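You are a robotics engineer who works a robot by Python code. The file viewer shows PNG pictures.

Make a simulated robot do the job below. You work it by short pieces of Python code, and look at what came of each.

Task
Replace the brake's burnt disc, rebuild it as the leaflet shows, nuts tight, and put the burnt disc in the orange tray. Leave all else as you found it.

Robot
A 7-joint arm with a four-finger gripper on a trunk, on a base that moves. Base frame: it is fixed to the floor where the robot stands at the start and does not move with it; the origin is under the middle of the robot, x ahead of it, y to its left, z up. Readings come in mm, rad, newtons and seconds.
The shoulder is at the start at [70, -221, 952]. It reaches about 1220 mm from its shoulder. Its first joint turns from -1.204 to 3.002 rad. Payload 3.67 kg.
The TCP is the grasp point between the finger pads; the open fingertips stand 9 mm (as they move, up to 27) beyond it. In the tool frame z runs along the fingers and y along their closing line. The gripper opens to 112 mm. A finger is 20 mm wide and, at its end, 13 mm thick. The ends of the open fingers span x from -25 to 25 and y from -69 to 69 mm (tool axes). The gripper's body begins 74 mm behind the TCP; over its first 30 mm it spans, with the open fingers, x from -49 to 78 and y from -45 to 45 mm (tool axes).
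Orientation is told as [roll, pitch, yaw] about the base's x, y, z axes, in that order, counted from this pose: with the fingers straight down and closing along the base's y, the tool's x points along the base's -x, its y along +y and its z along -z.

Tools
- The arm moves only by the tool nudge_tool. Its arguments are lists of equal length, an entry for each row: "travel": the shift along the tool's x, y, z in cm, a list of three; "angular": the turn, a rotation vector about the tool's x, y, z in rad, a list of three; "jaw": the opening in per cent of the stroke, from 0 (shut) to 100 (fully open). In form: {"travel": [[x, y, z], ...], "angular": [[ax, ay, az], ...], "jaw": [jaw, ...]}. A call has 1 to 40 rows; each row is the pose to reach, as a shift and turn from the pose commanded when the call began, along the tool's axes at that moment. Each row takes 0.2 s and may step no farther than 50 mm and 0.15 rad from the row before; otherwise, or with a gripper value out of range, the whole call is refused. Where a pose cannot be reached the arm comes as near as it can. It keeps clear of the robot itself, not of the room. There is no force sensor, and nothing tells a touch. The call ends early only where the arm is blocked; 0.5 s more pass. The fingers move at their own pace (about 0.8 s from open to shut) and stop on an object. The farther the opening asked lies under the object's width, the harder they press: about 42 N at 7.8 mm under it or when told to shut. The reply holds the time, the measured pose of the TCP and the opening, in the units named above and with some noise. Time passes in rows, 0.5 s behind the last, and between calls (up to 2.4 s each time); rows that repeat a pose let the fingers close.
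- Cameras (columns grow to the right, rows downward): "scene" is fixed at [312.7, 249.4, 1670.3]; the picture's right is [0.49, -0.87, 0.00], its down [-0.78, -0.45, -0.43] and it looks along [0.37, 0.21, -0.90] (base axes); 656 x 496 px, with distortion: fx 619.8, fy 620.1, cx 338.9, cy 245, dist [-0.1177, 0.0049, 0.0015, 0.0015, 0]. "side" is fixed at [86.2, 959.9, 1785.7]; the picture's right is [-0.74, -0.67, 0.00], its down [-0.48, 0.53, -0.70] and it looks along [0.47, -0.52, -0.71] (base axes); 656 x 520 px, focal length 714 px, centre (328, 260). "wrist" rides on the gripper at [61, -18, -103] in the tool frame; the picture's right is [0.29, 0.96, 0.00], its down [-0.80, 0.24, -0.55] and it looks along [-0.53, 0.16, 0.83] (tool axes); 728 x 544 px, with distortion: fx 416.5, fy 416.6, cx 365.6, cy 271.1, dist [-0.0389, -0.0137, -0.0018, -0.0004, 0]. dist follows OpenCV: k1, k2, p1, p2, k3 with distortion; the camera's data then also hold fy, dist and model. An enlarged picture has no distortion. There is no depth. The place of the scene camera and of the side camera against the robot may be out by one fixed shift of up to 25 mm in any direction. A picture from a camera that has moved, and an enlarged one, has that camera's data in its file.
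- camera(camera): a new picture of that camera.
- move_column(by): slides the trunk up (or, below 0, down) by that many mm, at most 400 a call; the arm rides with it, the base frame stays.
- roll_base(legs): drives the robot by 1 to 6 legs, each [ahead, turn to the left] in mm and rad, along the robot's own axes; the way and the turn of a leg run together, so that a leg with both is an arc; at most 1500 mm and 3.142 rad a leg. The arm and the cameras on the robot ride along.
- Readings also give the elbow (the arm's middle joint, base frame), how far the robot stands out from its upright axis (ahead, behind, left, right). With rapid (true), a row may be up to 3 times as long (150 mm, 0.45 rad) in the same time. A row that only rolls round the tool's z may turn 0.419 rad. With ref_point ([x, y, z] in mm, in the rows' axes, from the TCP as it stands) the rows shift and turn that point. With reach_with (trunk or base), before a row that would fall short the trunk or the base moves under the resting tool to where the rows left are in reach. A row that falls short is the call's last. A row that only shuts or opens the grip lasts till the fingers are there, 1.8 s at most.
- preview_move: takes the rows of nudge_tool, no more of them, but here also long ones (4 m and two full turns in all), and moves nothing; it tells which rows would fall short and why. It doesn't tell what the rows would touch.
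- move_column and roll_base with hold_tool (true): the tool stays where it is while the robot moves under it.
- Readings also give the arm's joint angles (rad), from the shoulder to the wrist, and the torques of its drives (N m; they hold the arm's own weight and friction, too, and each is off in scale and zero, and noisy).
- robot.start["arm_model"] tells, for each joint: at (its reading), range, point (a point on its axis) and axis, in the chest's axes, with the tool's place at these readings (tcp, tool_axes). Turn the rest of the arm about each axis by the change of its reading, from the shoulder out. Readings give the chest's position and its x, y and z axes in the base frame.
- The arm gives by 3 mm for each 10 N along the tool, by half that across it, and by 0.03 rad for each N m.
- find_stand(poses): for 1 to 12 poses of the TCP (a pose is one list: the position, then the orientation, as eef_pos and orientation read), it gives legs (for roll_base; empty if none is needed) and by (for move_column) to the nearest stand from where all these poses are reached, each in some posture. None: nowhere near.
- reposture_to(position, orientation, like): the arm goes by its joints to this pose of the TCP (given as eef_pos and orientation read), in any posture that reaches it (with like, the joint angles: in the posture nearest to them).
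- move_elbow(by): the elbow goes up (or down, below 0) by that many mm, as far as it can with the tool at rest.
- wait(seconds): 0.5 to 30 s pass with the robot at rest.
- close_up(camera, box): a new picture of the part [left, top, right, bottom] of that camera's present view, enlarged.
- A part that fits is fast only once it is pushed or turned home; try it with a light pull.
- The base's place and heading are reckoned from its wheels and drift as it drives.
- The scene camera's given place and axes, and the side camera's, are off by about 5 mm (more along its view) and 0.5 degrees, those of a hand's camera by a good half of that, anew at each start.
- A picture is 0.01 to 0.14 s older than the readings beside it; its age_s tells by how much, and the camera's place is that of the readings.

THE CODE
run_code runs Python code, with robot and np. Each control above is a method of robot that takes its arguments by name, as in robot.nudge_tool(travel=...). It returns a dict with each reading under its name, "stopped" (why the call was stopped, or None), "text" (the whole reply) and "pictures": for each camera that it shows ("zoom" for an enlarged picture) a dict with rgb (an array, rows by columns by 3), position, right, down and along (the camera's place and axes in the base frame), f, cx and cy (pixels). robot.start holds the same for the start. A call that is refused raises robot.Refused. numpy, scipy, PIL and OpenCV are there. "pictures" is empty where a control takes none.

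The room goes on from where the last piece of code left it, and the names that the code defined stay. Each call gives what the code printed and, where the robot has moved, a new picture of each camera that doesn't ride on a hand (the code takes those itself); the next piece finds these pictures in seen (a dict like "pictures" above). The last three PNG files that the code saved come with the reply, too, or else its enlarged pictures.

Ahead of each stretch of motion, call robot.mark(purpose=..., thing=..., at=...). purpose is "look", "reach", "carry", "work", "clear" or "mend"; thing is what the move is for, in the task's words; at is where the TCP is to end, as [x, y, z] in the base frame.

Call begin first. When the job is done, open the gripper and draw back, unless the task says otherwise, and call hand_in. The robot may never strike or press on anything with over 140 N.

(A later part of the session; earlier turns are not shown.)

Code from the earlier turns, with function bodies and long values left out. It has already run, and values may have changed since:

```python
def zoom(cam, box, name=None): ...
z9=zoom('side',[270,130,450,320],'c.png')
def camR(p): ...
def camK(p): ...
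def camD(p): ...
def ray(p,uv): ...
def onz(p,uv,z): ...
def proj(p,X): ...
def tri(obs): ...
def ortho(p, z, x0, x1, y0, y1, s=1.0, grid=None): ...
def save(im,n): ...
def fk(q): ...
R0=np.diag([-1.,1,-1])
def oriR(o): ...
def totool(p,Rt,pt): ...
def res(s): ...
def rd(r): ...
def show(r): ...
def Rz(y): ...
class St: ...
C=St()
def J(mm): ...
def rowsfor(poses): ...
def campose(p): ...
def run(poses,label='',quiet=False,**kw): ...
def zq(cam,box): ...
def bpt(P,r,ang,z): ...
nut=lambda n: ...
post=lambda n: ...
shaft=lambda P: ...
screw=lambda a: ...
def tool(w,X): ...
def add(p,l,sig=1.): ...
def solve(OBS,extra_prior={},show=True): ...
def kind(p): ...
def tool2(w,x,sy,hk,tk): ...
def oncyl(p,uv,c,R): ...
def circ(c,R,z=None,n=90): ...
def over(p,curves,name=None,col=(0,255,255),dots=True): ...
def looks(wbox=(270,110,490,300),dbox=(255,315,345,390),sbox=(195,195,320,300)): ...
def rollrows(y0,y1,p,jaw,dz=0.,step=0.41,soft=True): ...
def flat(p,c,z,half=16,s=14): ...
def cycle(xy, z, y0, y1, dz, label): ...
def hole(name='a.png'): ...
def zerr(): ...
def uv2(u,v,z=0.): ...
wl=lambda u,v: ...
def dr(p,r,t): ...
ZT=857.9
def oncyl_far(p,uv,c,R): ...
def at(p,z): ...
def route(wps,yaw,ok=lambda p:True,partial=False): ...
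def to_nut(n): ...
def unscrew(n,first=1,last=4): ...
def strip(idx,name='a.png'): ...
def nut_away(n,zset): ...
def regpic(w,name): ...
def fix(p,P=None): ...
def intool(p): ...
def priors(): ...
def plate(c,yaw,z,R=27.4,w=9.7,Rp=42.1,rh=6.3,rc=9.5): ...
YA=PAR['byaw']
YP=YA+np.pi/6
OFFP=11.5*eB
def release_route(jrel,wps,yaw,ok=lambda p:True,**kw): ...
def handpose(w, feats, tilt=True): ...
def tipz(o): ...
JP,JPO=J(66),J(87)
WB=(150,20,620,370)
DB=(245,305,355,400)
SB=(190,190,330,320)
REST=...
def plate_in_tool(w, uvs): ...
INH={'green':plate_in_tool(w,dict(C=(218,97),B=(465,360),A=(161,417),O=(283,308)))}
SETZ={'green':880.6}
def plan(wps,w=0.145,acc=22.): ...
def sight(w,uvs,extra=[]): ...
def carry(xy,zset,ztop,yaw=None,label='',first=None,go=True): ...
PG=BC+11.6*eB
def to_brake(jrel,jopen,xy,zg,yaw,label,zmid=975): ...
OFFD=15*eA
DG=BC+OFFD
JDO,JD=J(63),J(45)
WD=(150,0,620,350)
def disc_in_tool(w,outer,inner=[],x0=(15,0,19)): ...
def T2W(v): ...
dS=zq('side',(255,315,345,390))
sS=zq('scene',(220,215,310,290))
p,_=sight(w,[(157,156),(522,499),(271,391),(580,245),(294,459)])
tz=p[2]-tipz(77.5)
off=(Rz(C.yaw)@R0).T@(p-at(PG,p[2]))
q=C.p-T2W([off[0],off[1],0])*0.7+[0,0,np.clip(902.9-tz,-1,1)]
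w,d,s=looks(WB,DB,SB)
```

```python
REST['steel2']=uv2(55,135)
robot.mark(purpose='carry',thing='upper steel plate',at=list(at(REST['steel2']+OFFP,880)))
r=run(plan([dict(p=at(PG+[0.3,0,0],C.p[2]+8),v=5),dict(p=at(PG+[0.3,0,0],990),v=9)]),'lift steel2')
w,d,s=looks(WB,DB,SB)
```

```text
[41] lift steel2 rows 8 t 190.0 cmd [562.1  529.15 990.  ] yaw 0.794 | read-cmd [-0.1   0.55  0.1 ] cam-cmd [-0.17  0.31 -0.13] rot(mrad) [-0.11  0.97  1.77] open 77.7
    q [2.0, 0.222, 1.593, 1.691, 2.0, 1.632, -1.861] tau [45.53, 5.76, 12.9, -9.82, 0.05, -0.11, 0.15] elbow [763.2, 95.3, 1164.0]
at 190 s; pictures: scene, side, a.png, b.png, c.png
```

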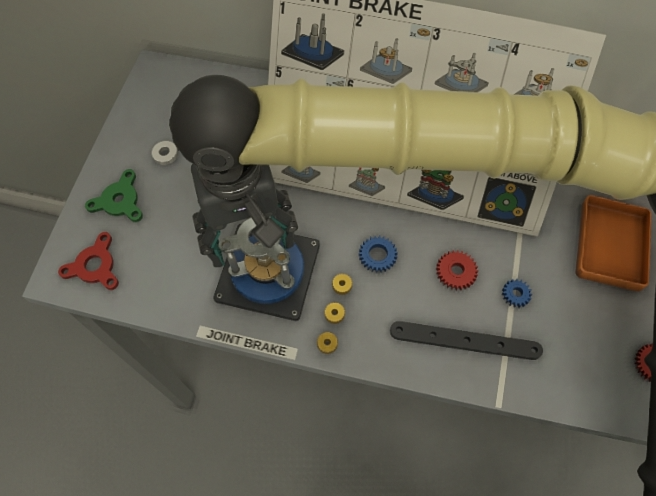

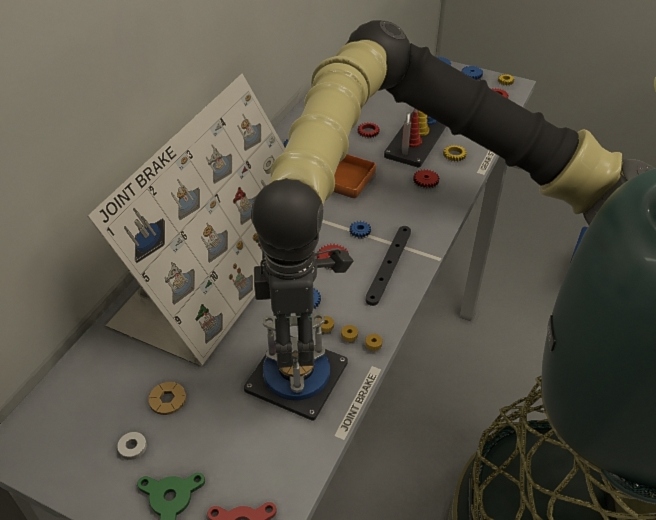

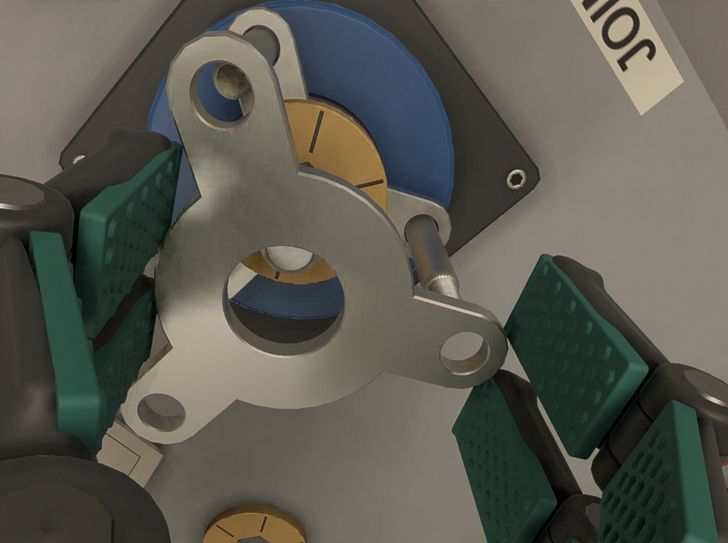

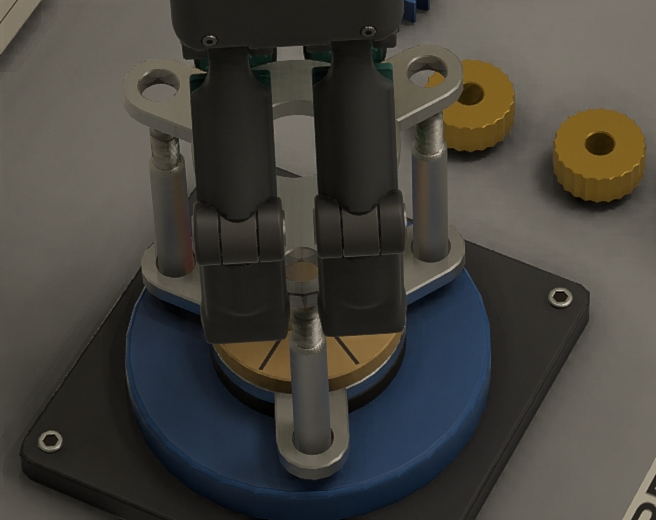

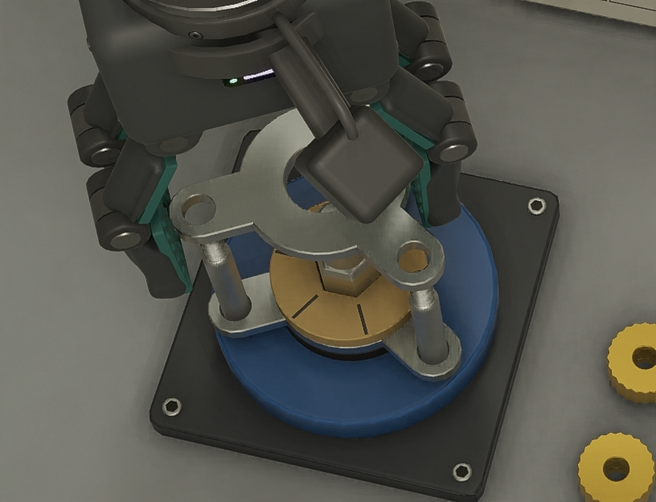

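```python
INH['steel2']=plate_in_tool(w,dict(C=(222,94),B=(464,353),A=(162,412),O=(284,300)))
REST['steel2']=uv2(55,126); REST['steel1']=uv2(-52,124)
zs=ZT+6+INH['steel2'][2]-0.5
robot.mark(purpose='carry',thing='upper steel plate',at=list(at(REST['steel2']+OFFP,zs)))
r=carry(REST['steel2']+OFFP,zs,1000,label='set steel2'); SETZ['steel2']=zs
w=zq('wrist',WB); save(w['rgb'],'a.png')
dS=zq('side',(255,315,345,390)); save(dS['rgb'],'b.png')
```

```text
plate in tool [  0.34 -11.79  16.89  -5.57  -5.74   4.22] res 2.3
[42] set steel2 rows 11 t 192.4 cmd [581.26 665.22 880.29] yaw 0.794 | read-cmd [-0.96 -0.52  1.51] cam-cmd [-1.26 -1.56  2.13] rot(mrad) [-3.12  0.11  2.04] open 77.7
    q [1.871, 0.003, 1.489, 1.382, 1.88, 1.55, -1.984] tau [48.14, 6.43, 11.7, -4.59, 0.55, 0.1, -0.12] elbow [727.7, 206.8, 1103.4]
at 192 s; pictures: scene, side, a.png, b.png
```

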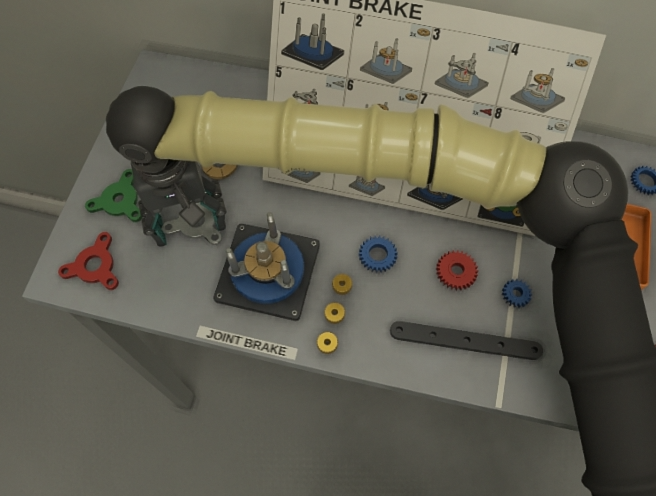

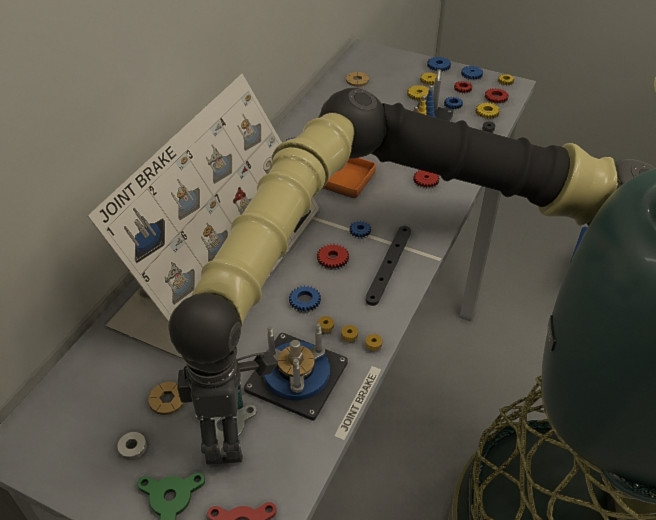

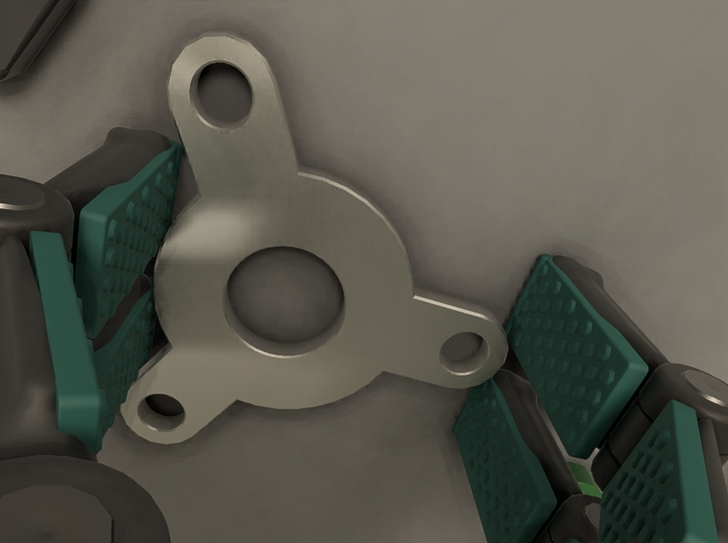

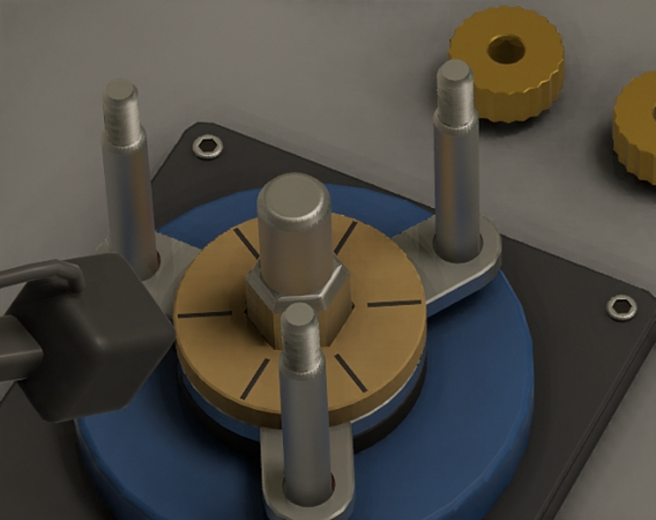

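```python
robot.mark(purpose='reach',thing='middle disc',at=list(at(DG,921.5)))
r=to_brake(JPO,JDO,DG+[0.5,-0.4,0],922.2,YA,'around disc2')
w,d,s=looks(WD,DB,SB)
```

```text
[43] around disc2 rows 15 t 196.2 cmd [585.02 524.63 922.2 ] yaw 0.270 | read-cmd [0.08 0.07 0.  ] cam-cmd [-0.65 -0.58 -0.33] rot(mrad) [-0.06  4.19  2.05] open 62.6
    q [1.979, 0.257, 1.482, 1.745, 1.963, 1.52, -1.363] tau [45.92, 4.13, 12.9, -7.67, 0.17, -0.23, -0.02] elbow [777.4, 84.8, 1153.4]
at 196 s; pictures: scene, side, a.png, b.png, c.png
```

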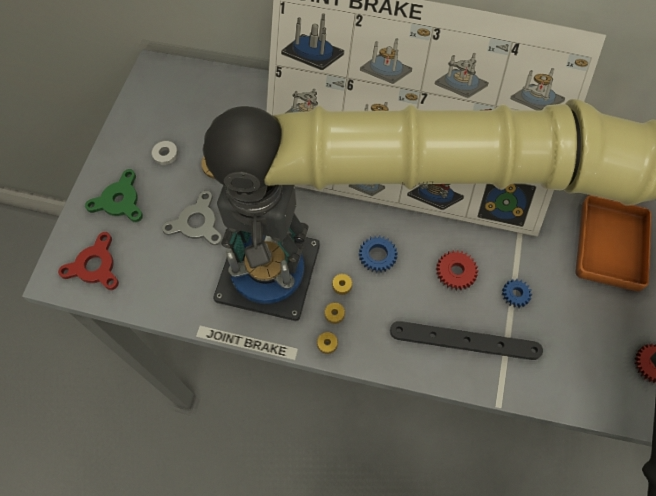

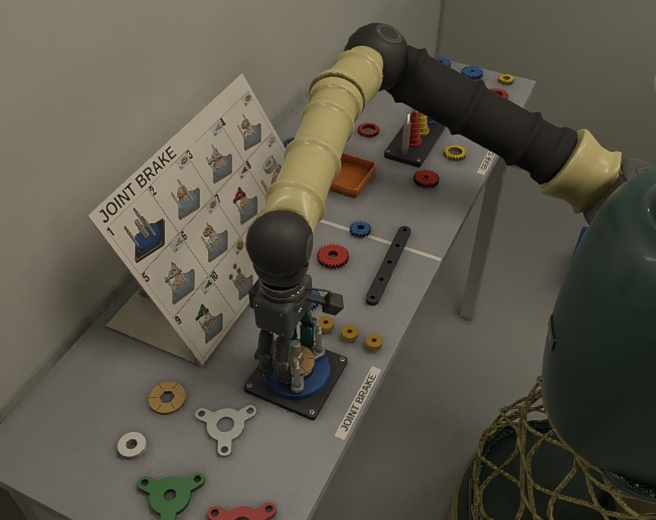

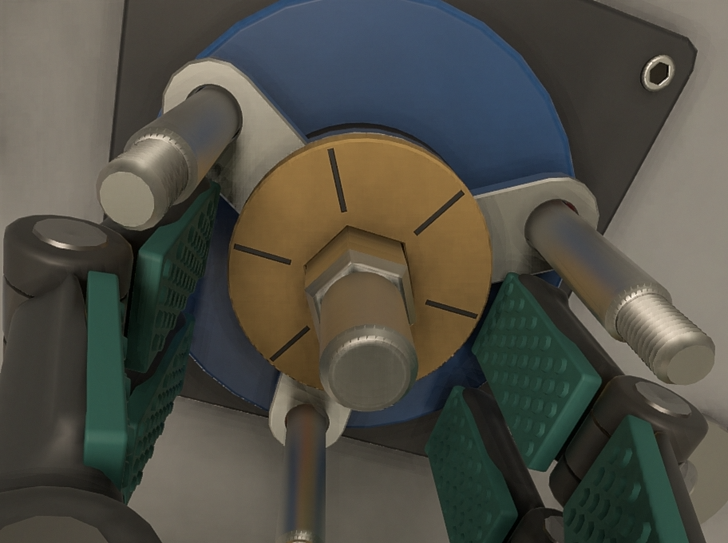

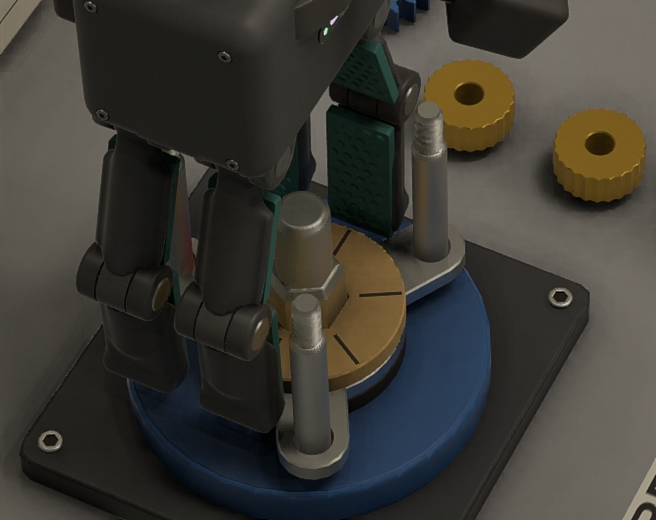

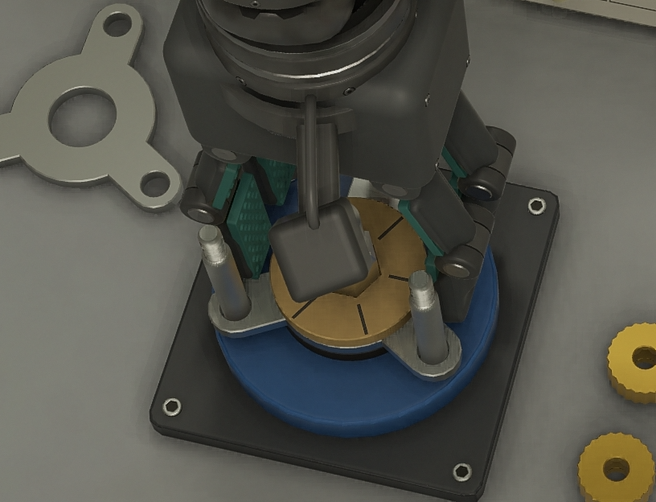

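```python
x=disc_in_tool(w,[(331,149),(463,193),(477,317),(272,359),(234,247)],[(344,212),(416,233),(427,302),(308,328),(291,262)])
assert abs(x[0]-15)<1.2 and abs(x[1])<1.2 and 18.5<x[2]<20.8
q=C.p+T2W([0,0.7*x[1],0])
r=run([(q,C.yaw,JD),(q,C.yaw,JD)],'grip disc2')
assert 54<r['opening']<57
robot.mark(purpose='carry',thing='middle disc',at=list(at(REST['steel2']+OFFD,891)))
r=run(plan([dict(p=C.p+[0,0,22],v=6),dict(p=at(C.p,992),v=12)]),'lift disc2')
w,d,s=looks(WD,DB,SB)
```

```text
disc in tool [15.07  0.69 19.6  -0.72  6.56  1.58 15.14] res 0.8
[44] grip disc2 rows 2 t 196.9 cmd [584.9  525.09 922.2 ] yaw 0.270 | read-cmd [ 0.4  -0.19  0.5 ] cam-cmd [-0.38 -0.83  0.12] rot(mrad) [-0.52  4.95  1.44] open 56.1
    q [1.979, 0.257, 1.484, 1.744, 1.965, 1.522, -1.363] tau [45.91, 3.6, 12.51, -7.77, 0.28, -0.02, 0.08] elbow [777.4, 84.8, 1153.4]
[45] lift disc2 rows 8 t 198.9 cmd [584.9  525.09 992.  ] yaw 0.270 | read-cmd [2.3  0.91 0.2 ] cam-cmd [1.19 1.38 1.02] rot(mrad) [0.7  3.82 2.94] open 56.1
    q [2.04, 0.246, 1.531, 1.676, 2.033, 1.595, -1.398] tau [46.95, 5.65, 11.22, -9.1, 0.19, -0.1, 0.13] elbow [765.6, 78.0, 1186.1]
at 199 s; pictures: scene, side, a.png, b.png, c.png
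```

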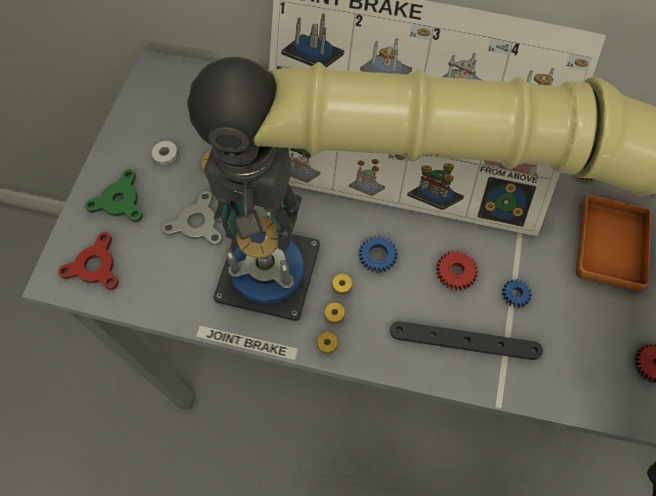

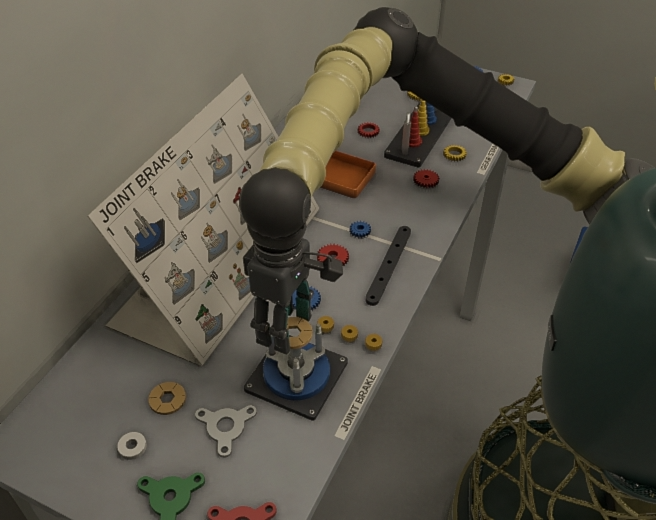

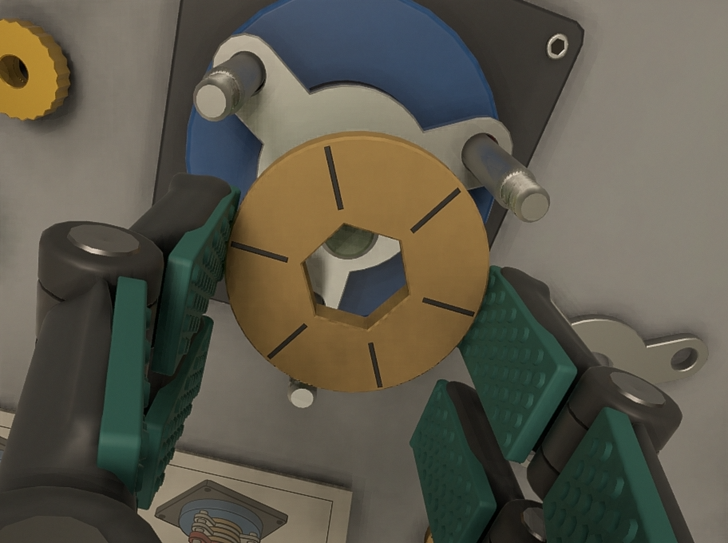

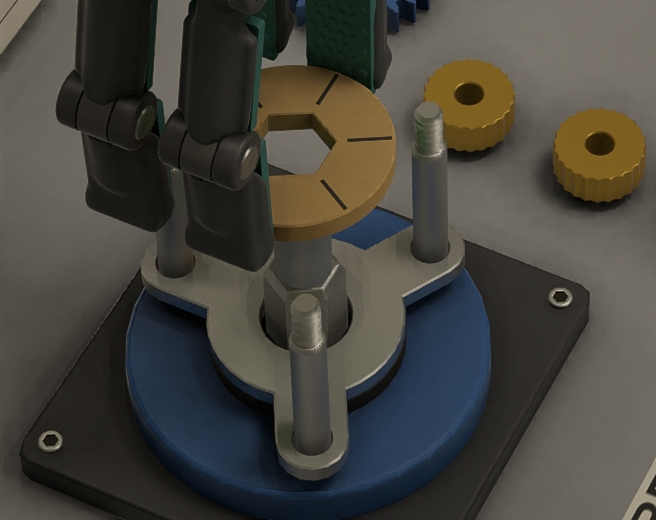

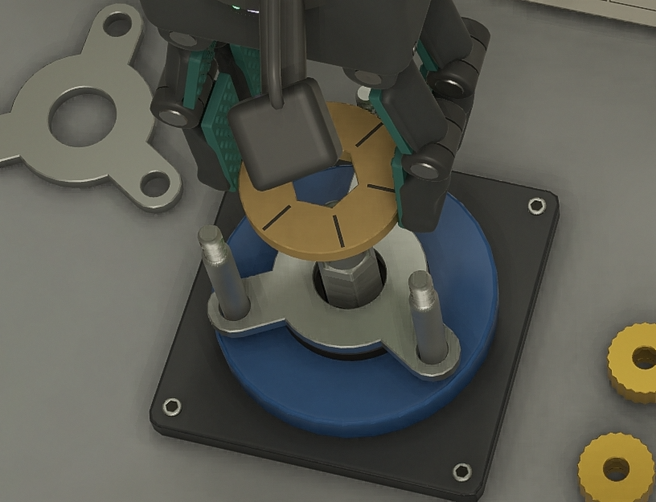

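```python
INH['disc2']=disc_in_tool(w,[(327,146),(459,190),(473,314),(380,387),(269,356),(231,244)],[(340,208),(413,230),(423,299),(372,343),(305,326),(287,260)])
H=np.array([onz(fix(s),uv,864.3) for uv in[(118,24),(155,184),(83,117)]]); print(H,REST['steel2'])
REST['disc2']=at(H[2],0)
r=carry(REST['disc2']+OFFD,891.0,1002,label='set disc2'); SETZ['disc2']=891.0
w=zq('wrist',WD); save(w['rgb'],'a.png')
dS=zq('side',(255,315,345,390)); save(dS['rgb'],'b.png'); d=zq('side',(185,385,265,460)); save(d['rgb'],'c.png')
```

```text
disc in tool [15.22 -0.08 20.27 -1.19  2.7   0.2  15.24] res 1.5
[[628.11 667.44 864.3 ]
 [576.75 615.79 864.3 ]
 [587.36 656.02 864.3 ]] [589.46 657.16   0.  ]
[46] set disc2 rows 11 t 201.3 cmd [601.82 660.02 891.  ] yaw 0.270 | read-cmd [-0.02  1.08  1.9 ] cam-cmd [-1.86 -0.73  1.24] rot(mrad) [-0.49  4.45  1.84] open 56.1
    q [1.911, 0.021, 1.442, 1.368, 1.93, 1.525, -1.508] tau [46.87, 5.69, 11.28, -5.46, 0.35, -0.08, 0.07] elbow [729.4, 194.5, 1119.9]
at 201 s; pictures: scene, side, a.png, b.png, c.png
```

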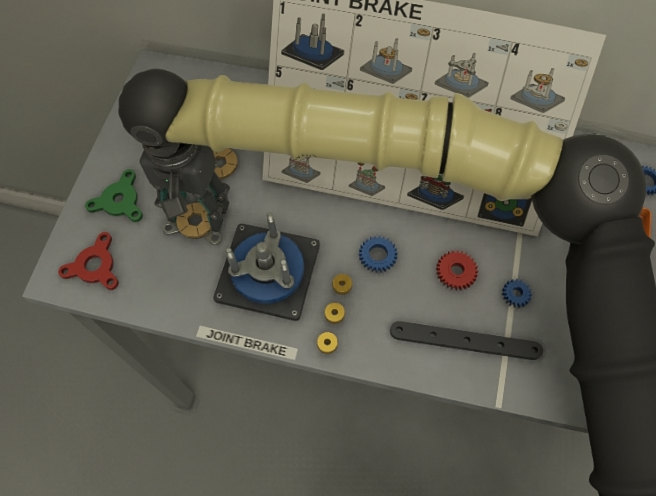

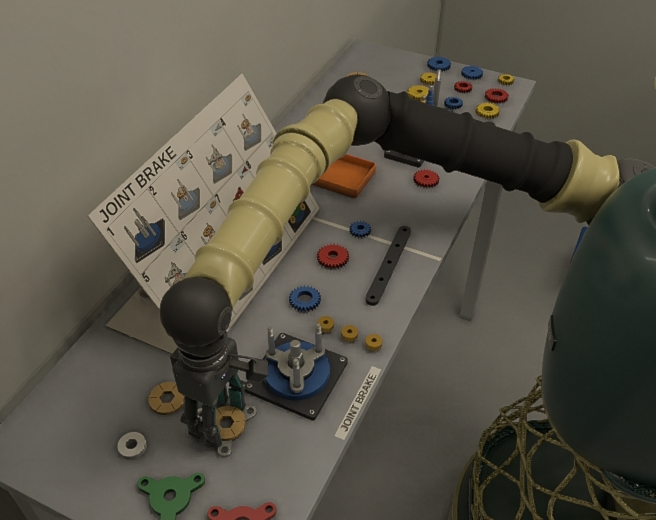

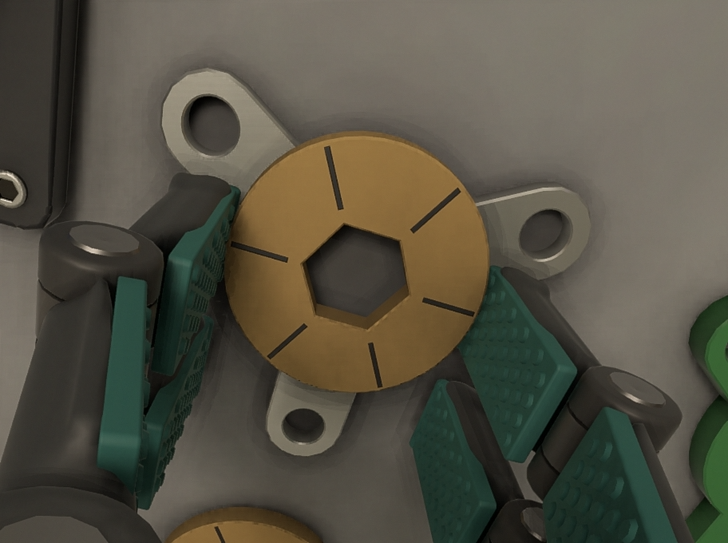

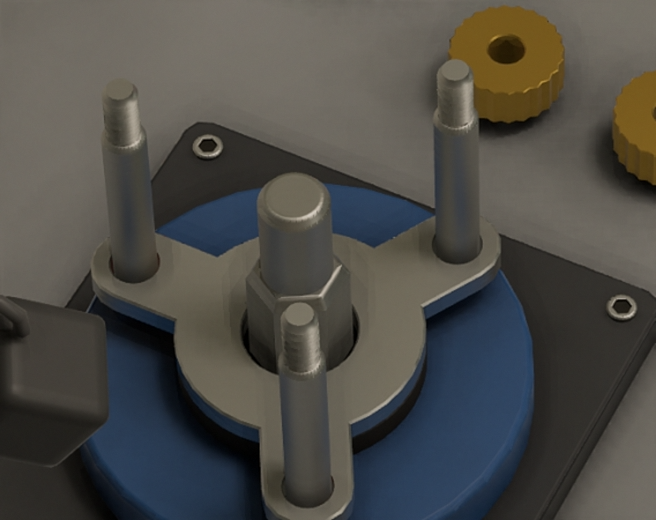

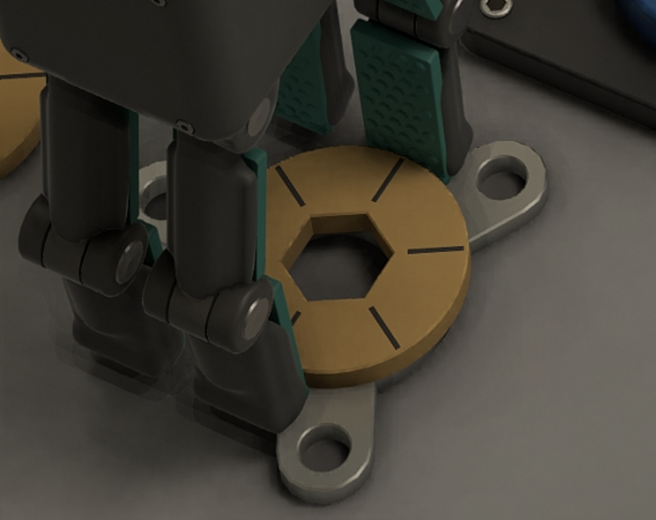

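```python
robot.mark(purpose='reach',thing='lower steel plate',at=list(at(PG,911.6)))
r=to_brake(JDO,JPO,PG+[0.5,0,0],912.0,YP,'around steel1')
w,d,s=looks(WB,DB,SB)
```

```text
[47] around steel1 rows 16 t 205.1 cmd [562.3  529.15 912.  ] yaw 0.794 | read-cmd [-0.9  -0.65  1.3 ] cam-cmd [-0.92 -1.19 -0.7 ] rot(mrad) [-0.62  2.27 -3.34] open 87.1
    q [1.925, 0.232, 1.536, 1.765, 1.92, 1.55, -1.819] tau [47.08, 4.14, 13.36, -6.12, 0.35, -0.2, 0.07] elbow [780.8, 97.9, 1129.4]
at 205 s; pictures: scene, side, a.png, b.png, c.png
```

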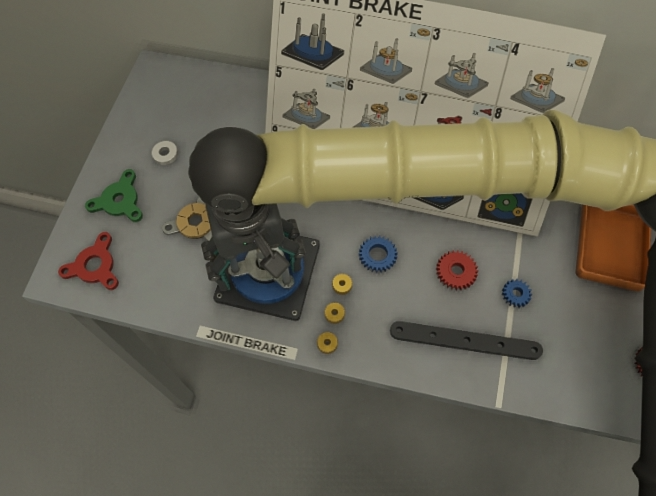

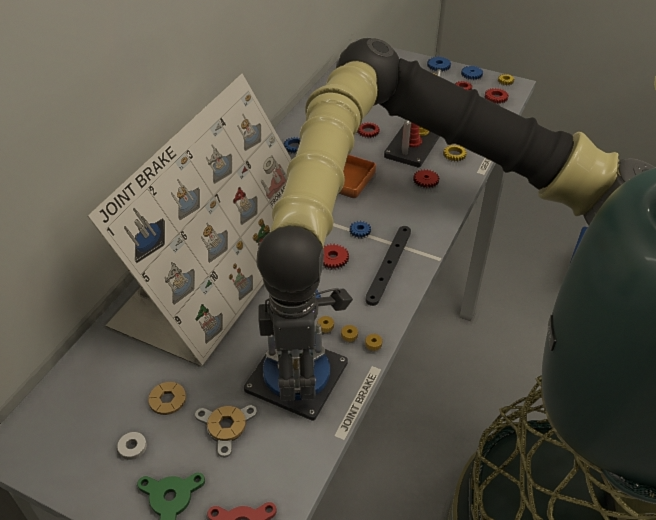

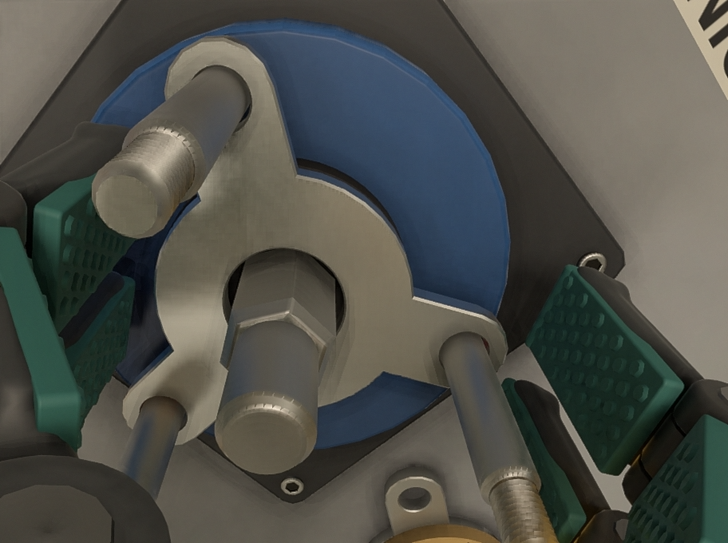

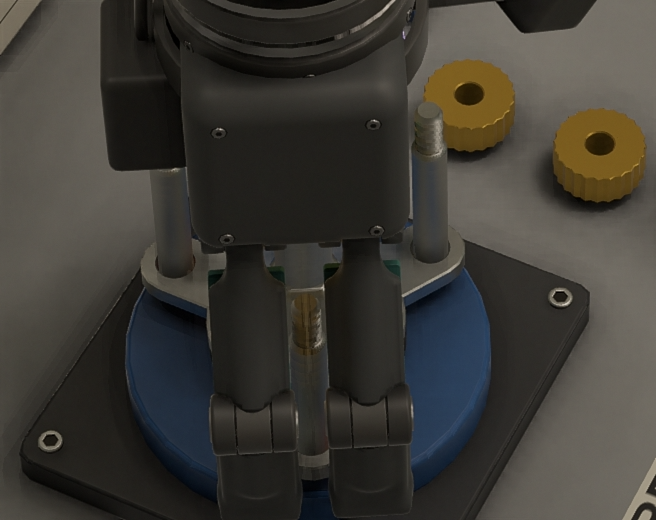

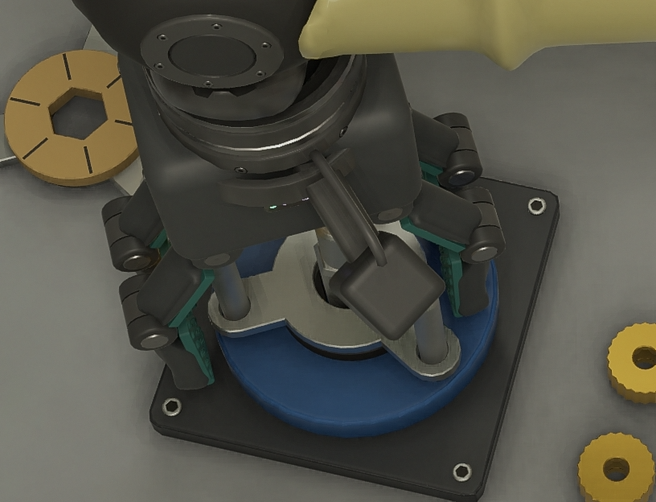

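```python
q=C.p+T2W([-0.3,0,0])
r=run([(q,C.yaw,JP),(q,C.yaw,JP)],'grip steel1')
assert 76<r['opening']<79
robot.mark(purpose='carry',thing='lower steel plate',at=list(at(REST['steel1']+OFFP,881)))
r=run(plan([dict(p=at(PG+[0.3,0,0],C.p[2]+8),v=5),dict(p=at(PG+[0.1,0,0],990),v=9)]),'lift steel1')
w,d,s=looks(WB,DB,SB)
```

```text
[48] grip steel1 rows 2 t 205.9 cmd [562.51 529.37 912.  ] yaw 0.794 | read-cmd [-1.01 -0.97  1.5 ] cam-cmd [-1.08 -1.43 -0.58] rot(mrad) [ 0.09  2.7  -3.32] open 77.5
    q [1.925, 0.232, 1.536, 1.765, 1.92, 1.548, -1.82] tau [46.34, 5.3, 13.78, -6.44, 0.23, -0.09, 0.06] elbow [780.8, 97.9, 1129.4]
[49] lift steel1 rows 10 t 208.3 cmd [561.9  529.15 990.  ] yaw 0.794 | read-cmd [-0.1   1.05  0.7 ] cam-cmd [-0.83 -0.15 -0.63] rot(mrad) [ 2.06  4.8  -4.28] open 77.5
    q [1.998, 0.223, 1.592, 1.695, 2.0, 1.627, -1.854] tau [47.27, 5.31, 12.36, -9.54, 0.3, -0.08, 0.06] elbow [767.2, 97.2, 1167.9]
at 208 s; pictures: scene, side, a.png, b.png, c.png
```

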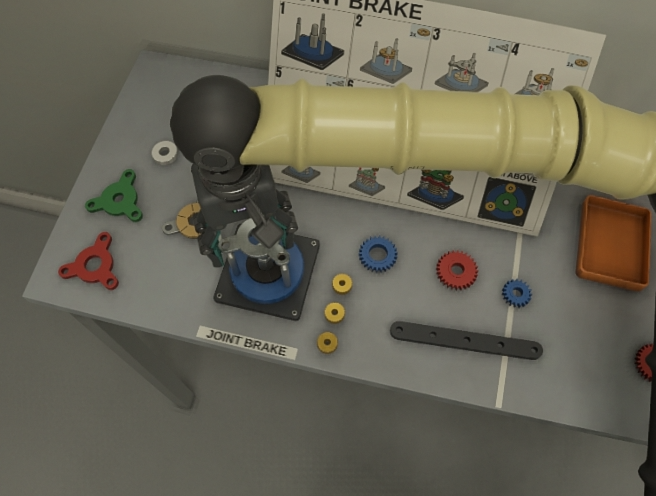

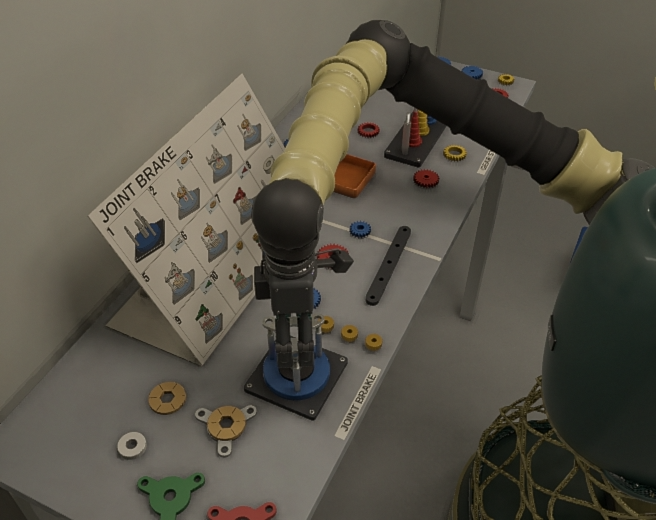

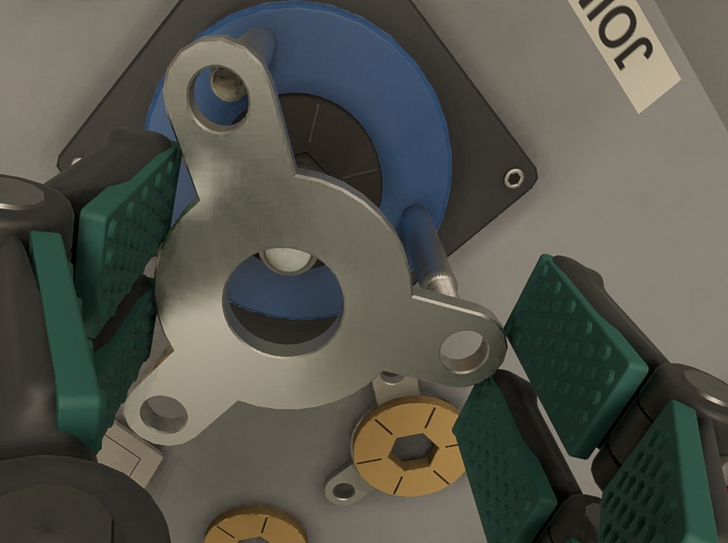

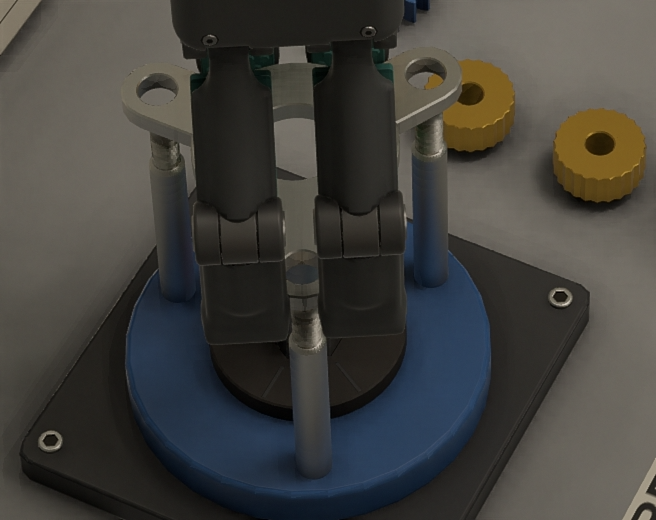

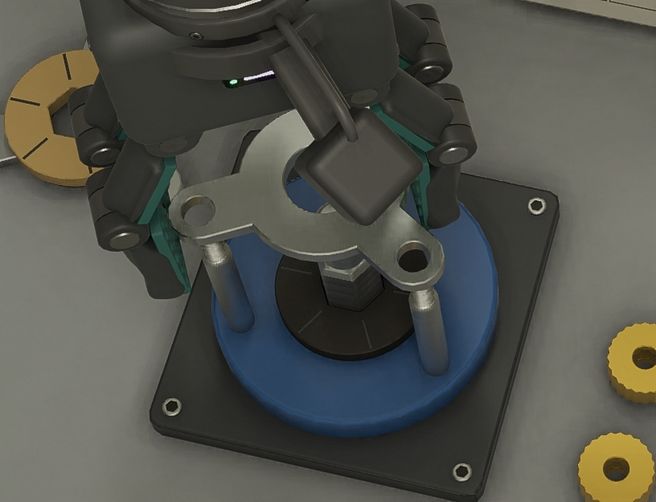

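```python
INH['steel1']=plate_in_tool(w,dict(C=(218,98),B=(464,352),A=(163,414),O=(283,302)))
r=carry(REST['steel1']+OFFP,880.9,1000,label='set steel1'); SETZ['steel1']=880.9
w=zq('wrist',WB); save(w['rgb'],'a.png')
dS=zq('side',(255,315,345,390)); save(dS['rgb'],'b.png'); sS=zq('scene',(220,215,310,300)); save(sS['rgb'],'c.png')
```

```text
plate in tool [ -0.19 -11.87  17.06  -4.7   -2.8   -9.24] res 2.0
[50] set steel1 rows 11 t 211.0 cmd [478.68 634.71 880.9 ] yaw 0.794 | read-cmd [-0.88  0.29  2.  ] cam-cmd [0.08 0.63 1.22] rot(mrad) [-2.04 -1.07 -2.32] open 77.5
    q [1.911, -0.026, 1.504, 1.555, 1.911, 1.504, -1.785] tau [45.64, 7.5, 11.72, -4.83, 0.63, -0.04, 0.18] elbow [710.7, 213.6, 1122.8]
at 211 s; pictures: scene, side, a.png, b.png, c.png
```

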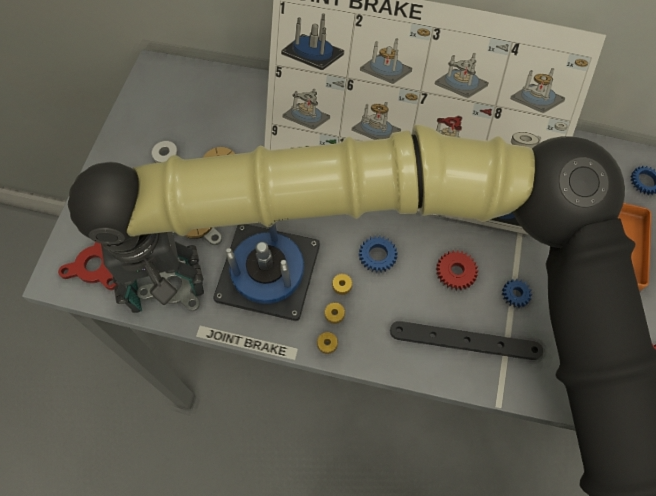

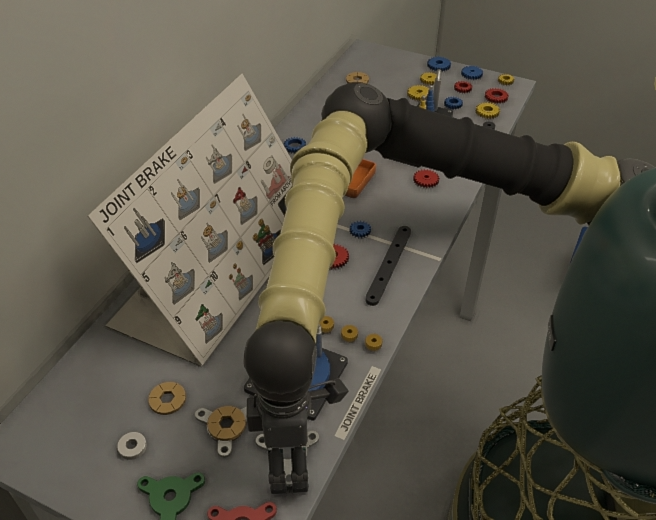

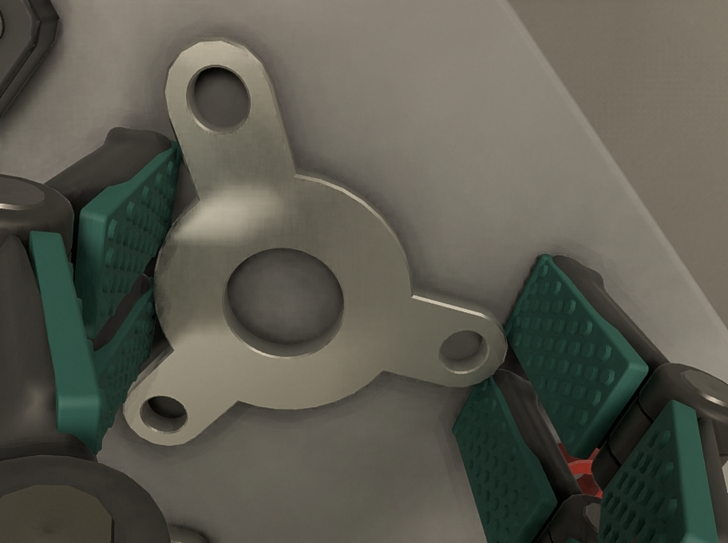

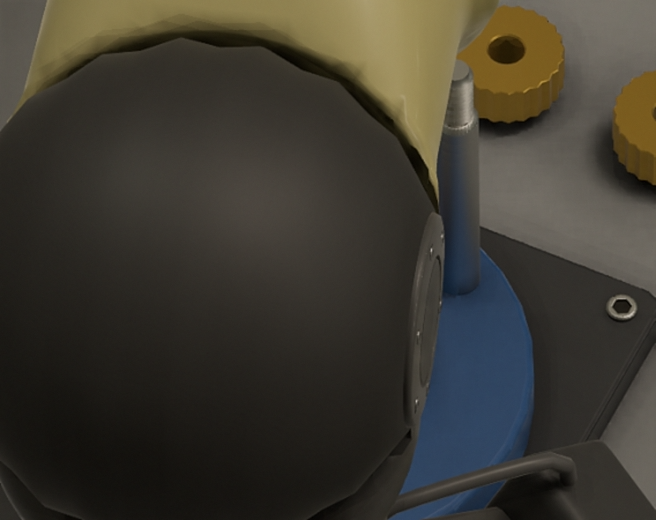

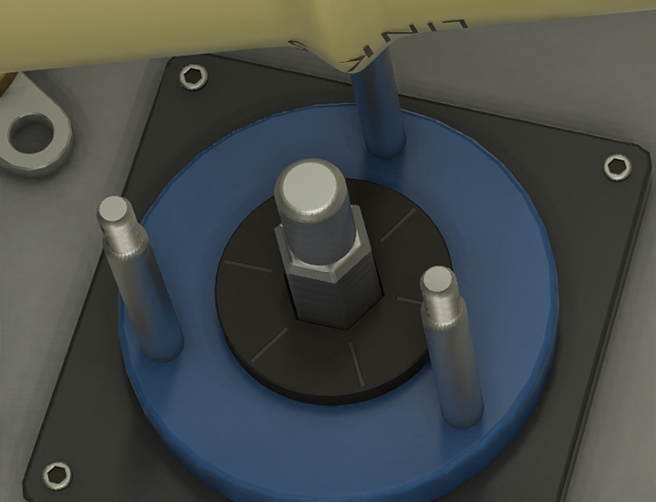

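```python
robot.mark(purpose='reach',thing='burnt disc',at=list(at(DG,909)))
r=to_brake(JPO,JDO,DG+[0.5,0,0],909.3,YA,'around burnt')
w,d,s=looks(WD,DB,SB)
```

```text
[51] around burnt rows 16 t 214.9 cmd [585.02 525.03 909.3 ] yaw 0.270 | read-cmd [ 0.08 -0.03  0.8 ] cam-cmd [-1.84  0.28  0.73] rot(mrad) [ 3.31 -2.2   0.53] open 62.6
    q [1.976, 0.253, 1.466, 1.756, 1.951, 1.501, -1.354] tau [46.86, 4.37, 12.62, -6.84, -0.1, -0.38, 0.03] elbow [779.7, 84.3, 1147.6]
at 215 s; pictures: scene, side, a.png, b.png, c.png
```

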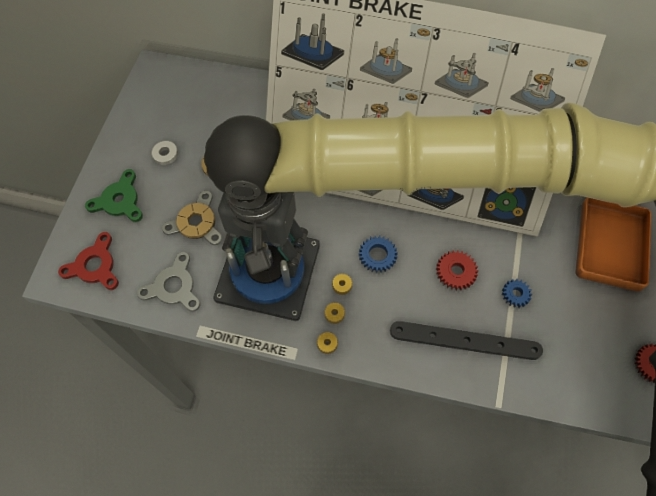

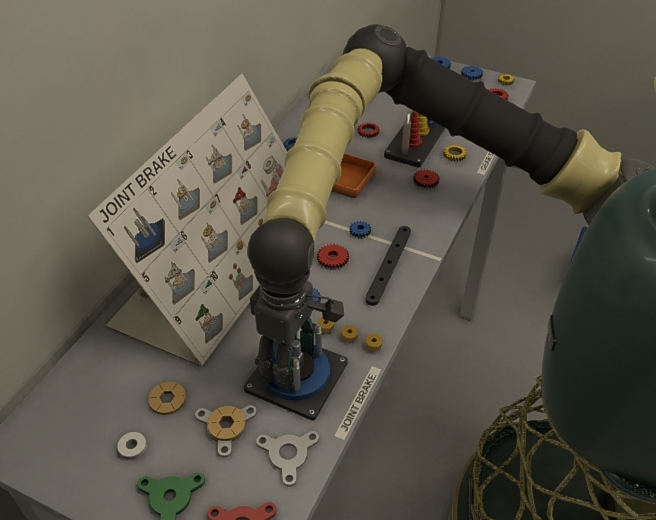

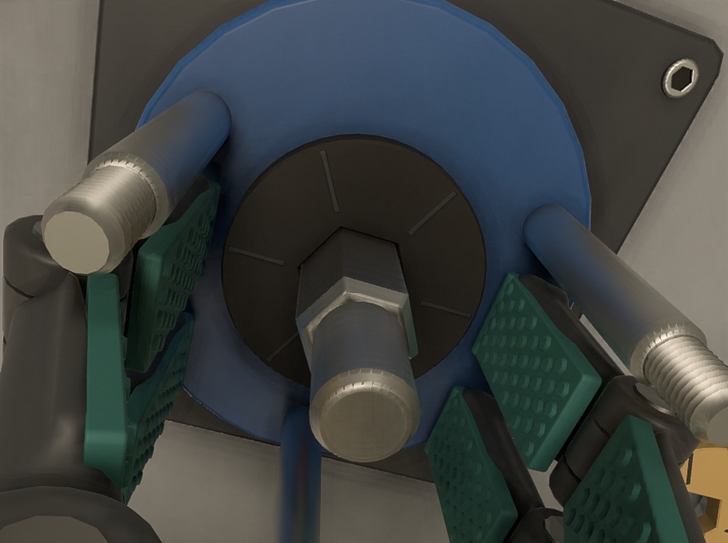

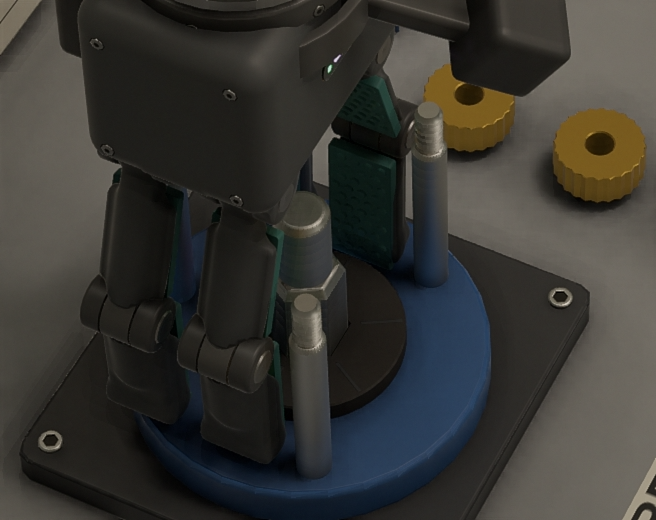

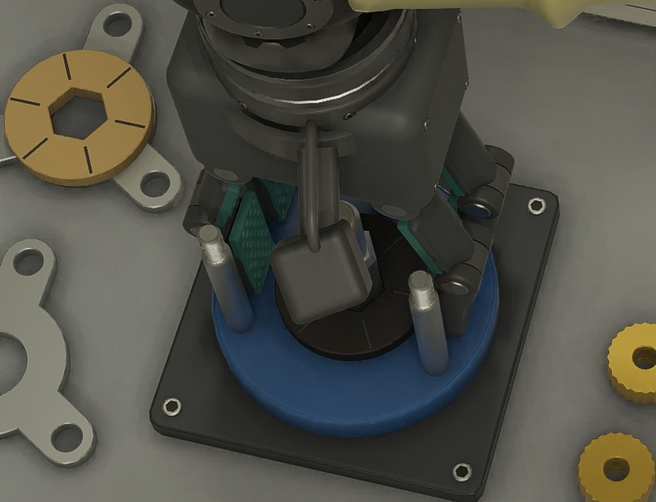

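```python
x=disc_in_tool(w,[(323,151),(455,194),(470,316),(267,360),(228,249)],[(336,211),(410,233),(421,303),(283,264)])
assert abs(x[0]-15)<1.2 and abs(x[1])<1.2 and 18.5<x[2]<21.3
q=C.p+T2W([0,0.7*x[1],0])
r=run([(q,C.yaw,JD),(q,C.yaw,JD)],'grip burnt')
assert 54<r['opening']<57
robot.mark(purpose='carry',thing='burnt disc',at=[855,100,888])
r=run(plan([dict(p=C.p+[0,0,34],v=7),dict(p=at(C.p,995),v=13)]),'lift burnt')
w=zq('wrist',WD); save(w['rgb'],'a.png')
tS=zq('scene',(560,180,656,305)); save(tS['rgb'],'b.png')
save(z9['rgb'],'c.png')
```

```text
disc in tool [14.25 -0.47 20.33  3.87  7.39 -4.78 15.46] res 0.7
[52] grip burnt rows 2 t 215.6 cmd [585.11 524.71 909.3 ] yaw 0.270 | read-cmd [-1.01 -0.31  0.7 ] cam-cmd [-1.45 -0.26  1.72] rot(mrad) [ 2.01 -2.82  0.1 ] open 55.9
    q [1.976, 0.255, 1.466, 1.756, 1.953, 1.501, -1.354] tau [44.35, 5.14, 12.04, -7.83, 0.12, 0.08, 0.03] elbow [777.1, 82.7, 1151.3]
[53] lift burnt rows 10 t 218.0 cmd [585.11 524.71 995.  ] yaw 0.270 | read-cmd [ 0.09 -0.81 -0.3 ] cam-cmd [ 0.26 -1.89  0.86] rot(mrad) [ 4.1  -2.27  1.14] open 55.9
    q [2.053, 0.25, 1.525, 1.682, 2.039, 1.592, -1.396] tau [44.95, 6.5, 11.95, -8.57, -0.01, -0.24, 0.04] elbow [763.8, 77.2, 1189.3]
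at 218 s; pictures: scene, side, a.png, b.png, c.png
```

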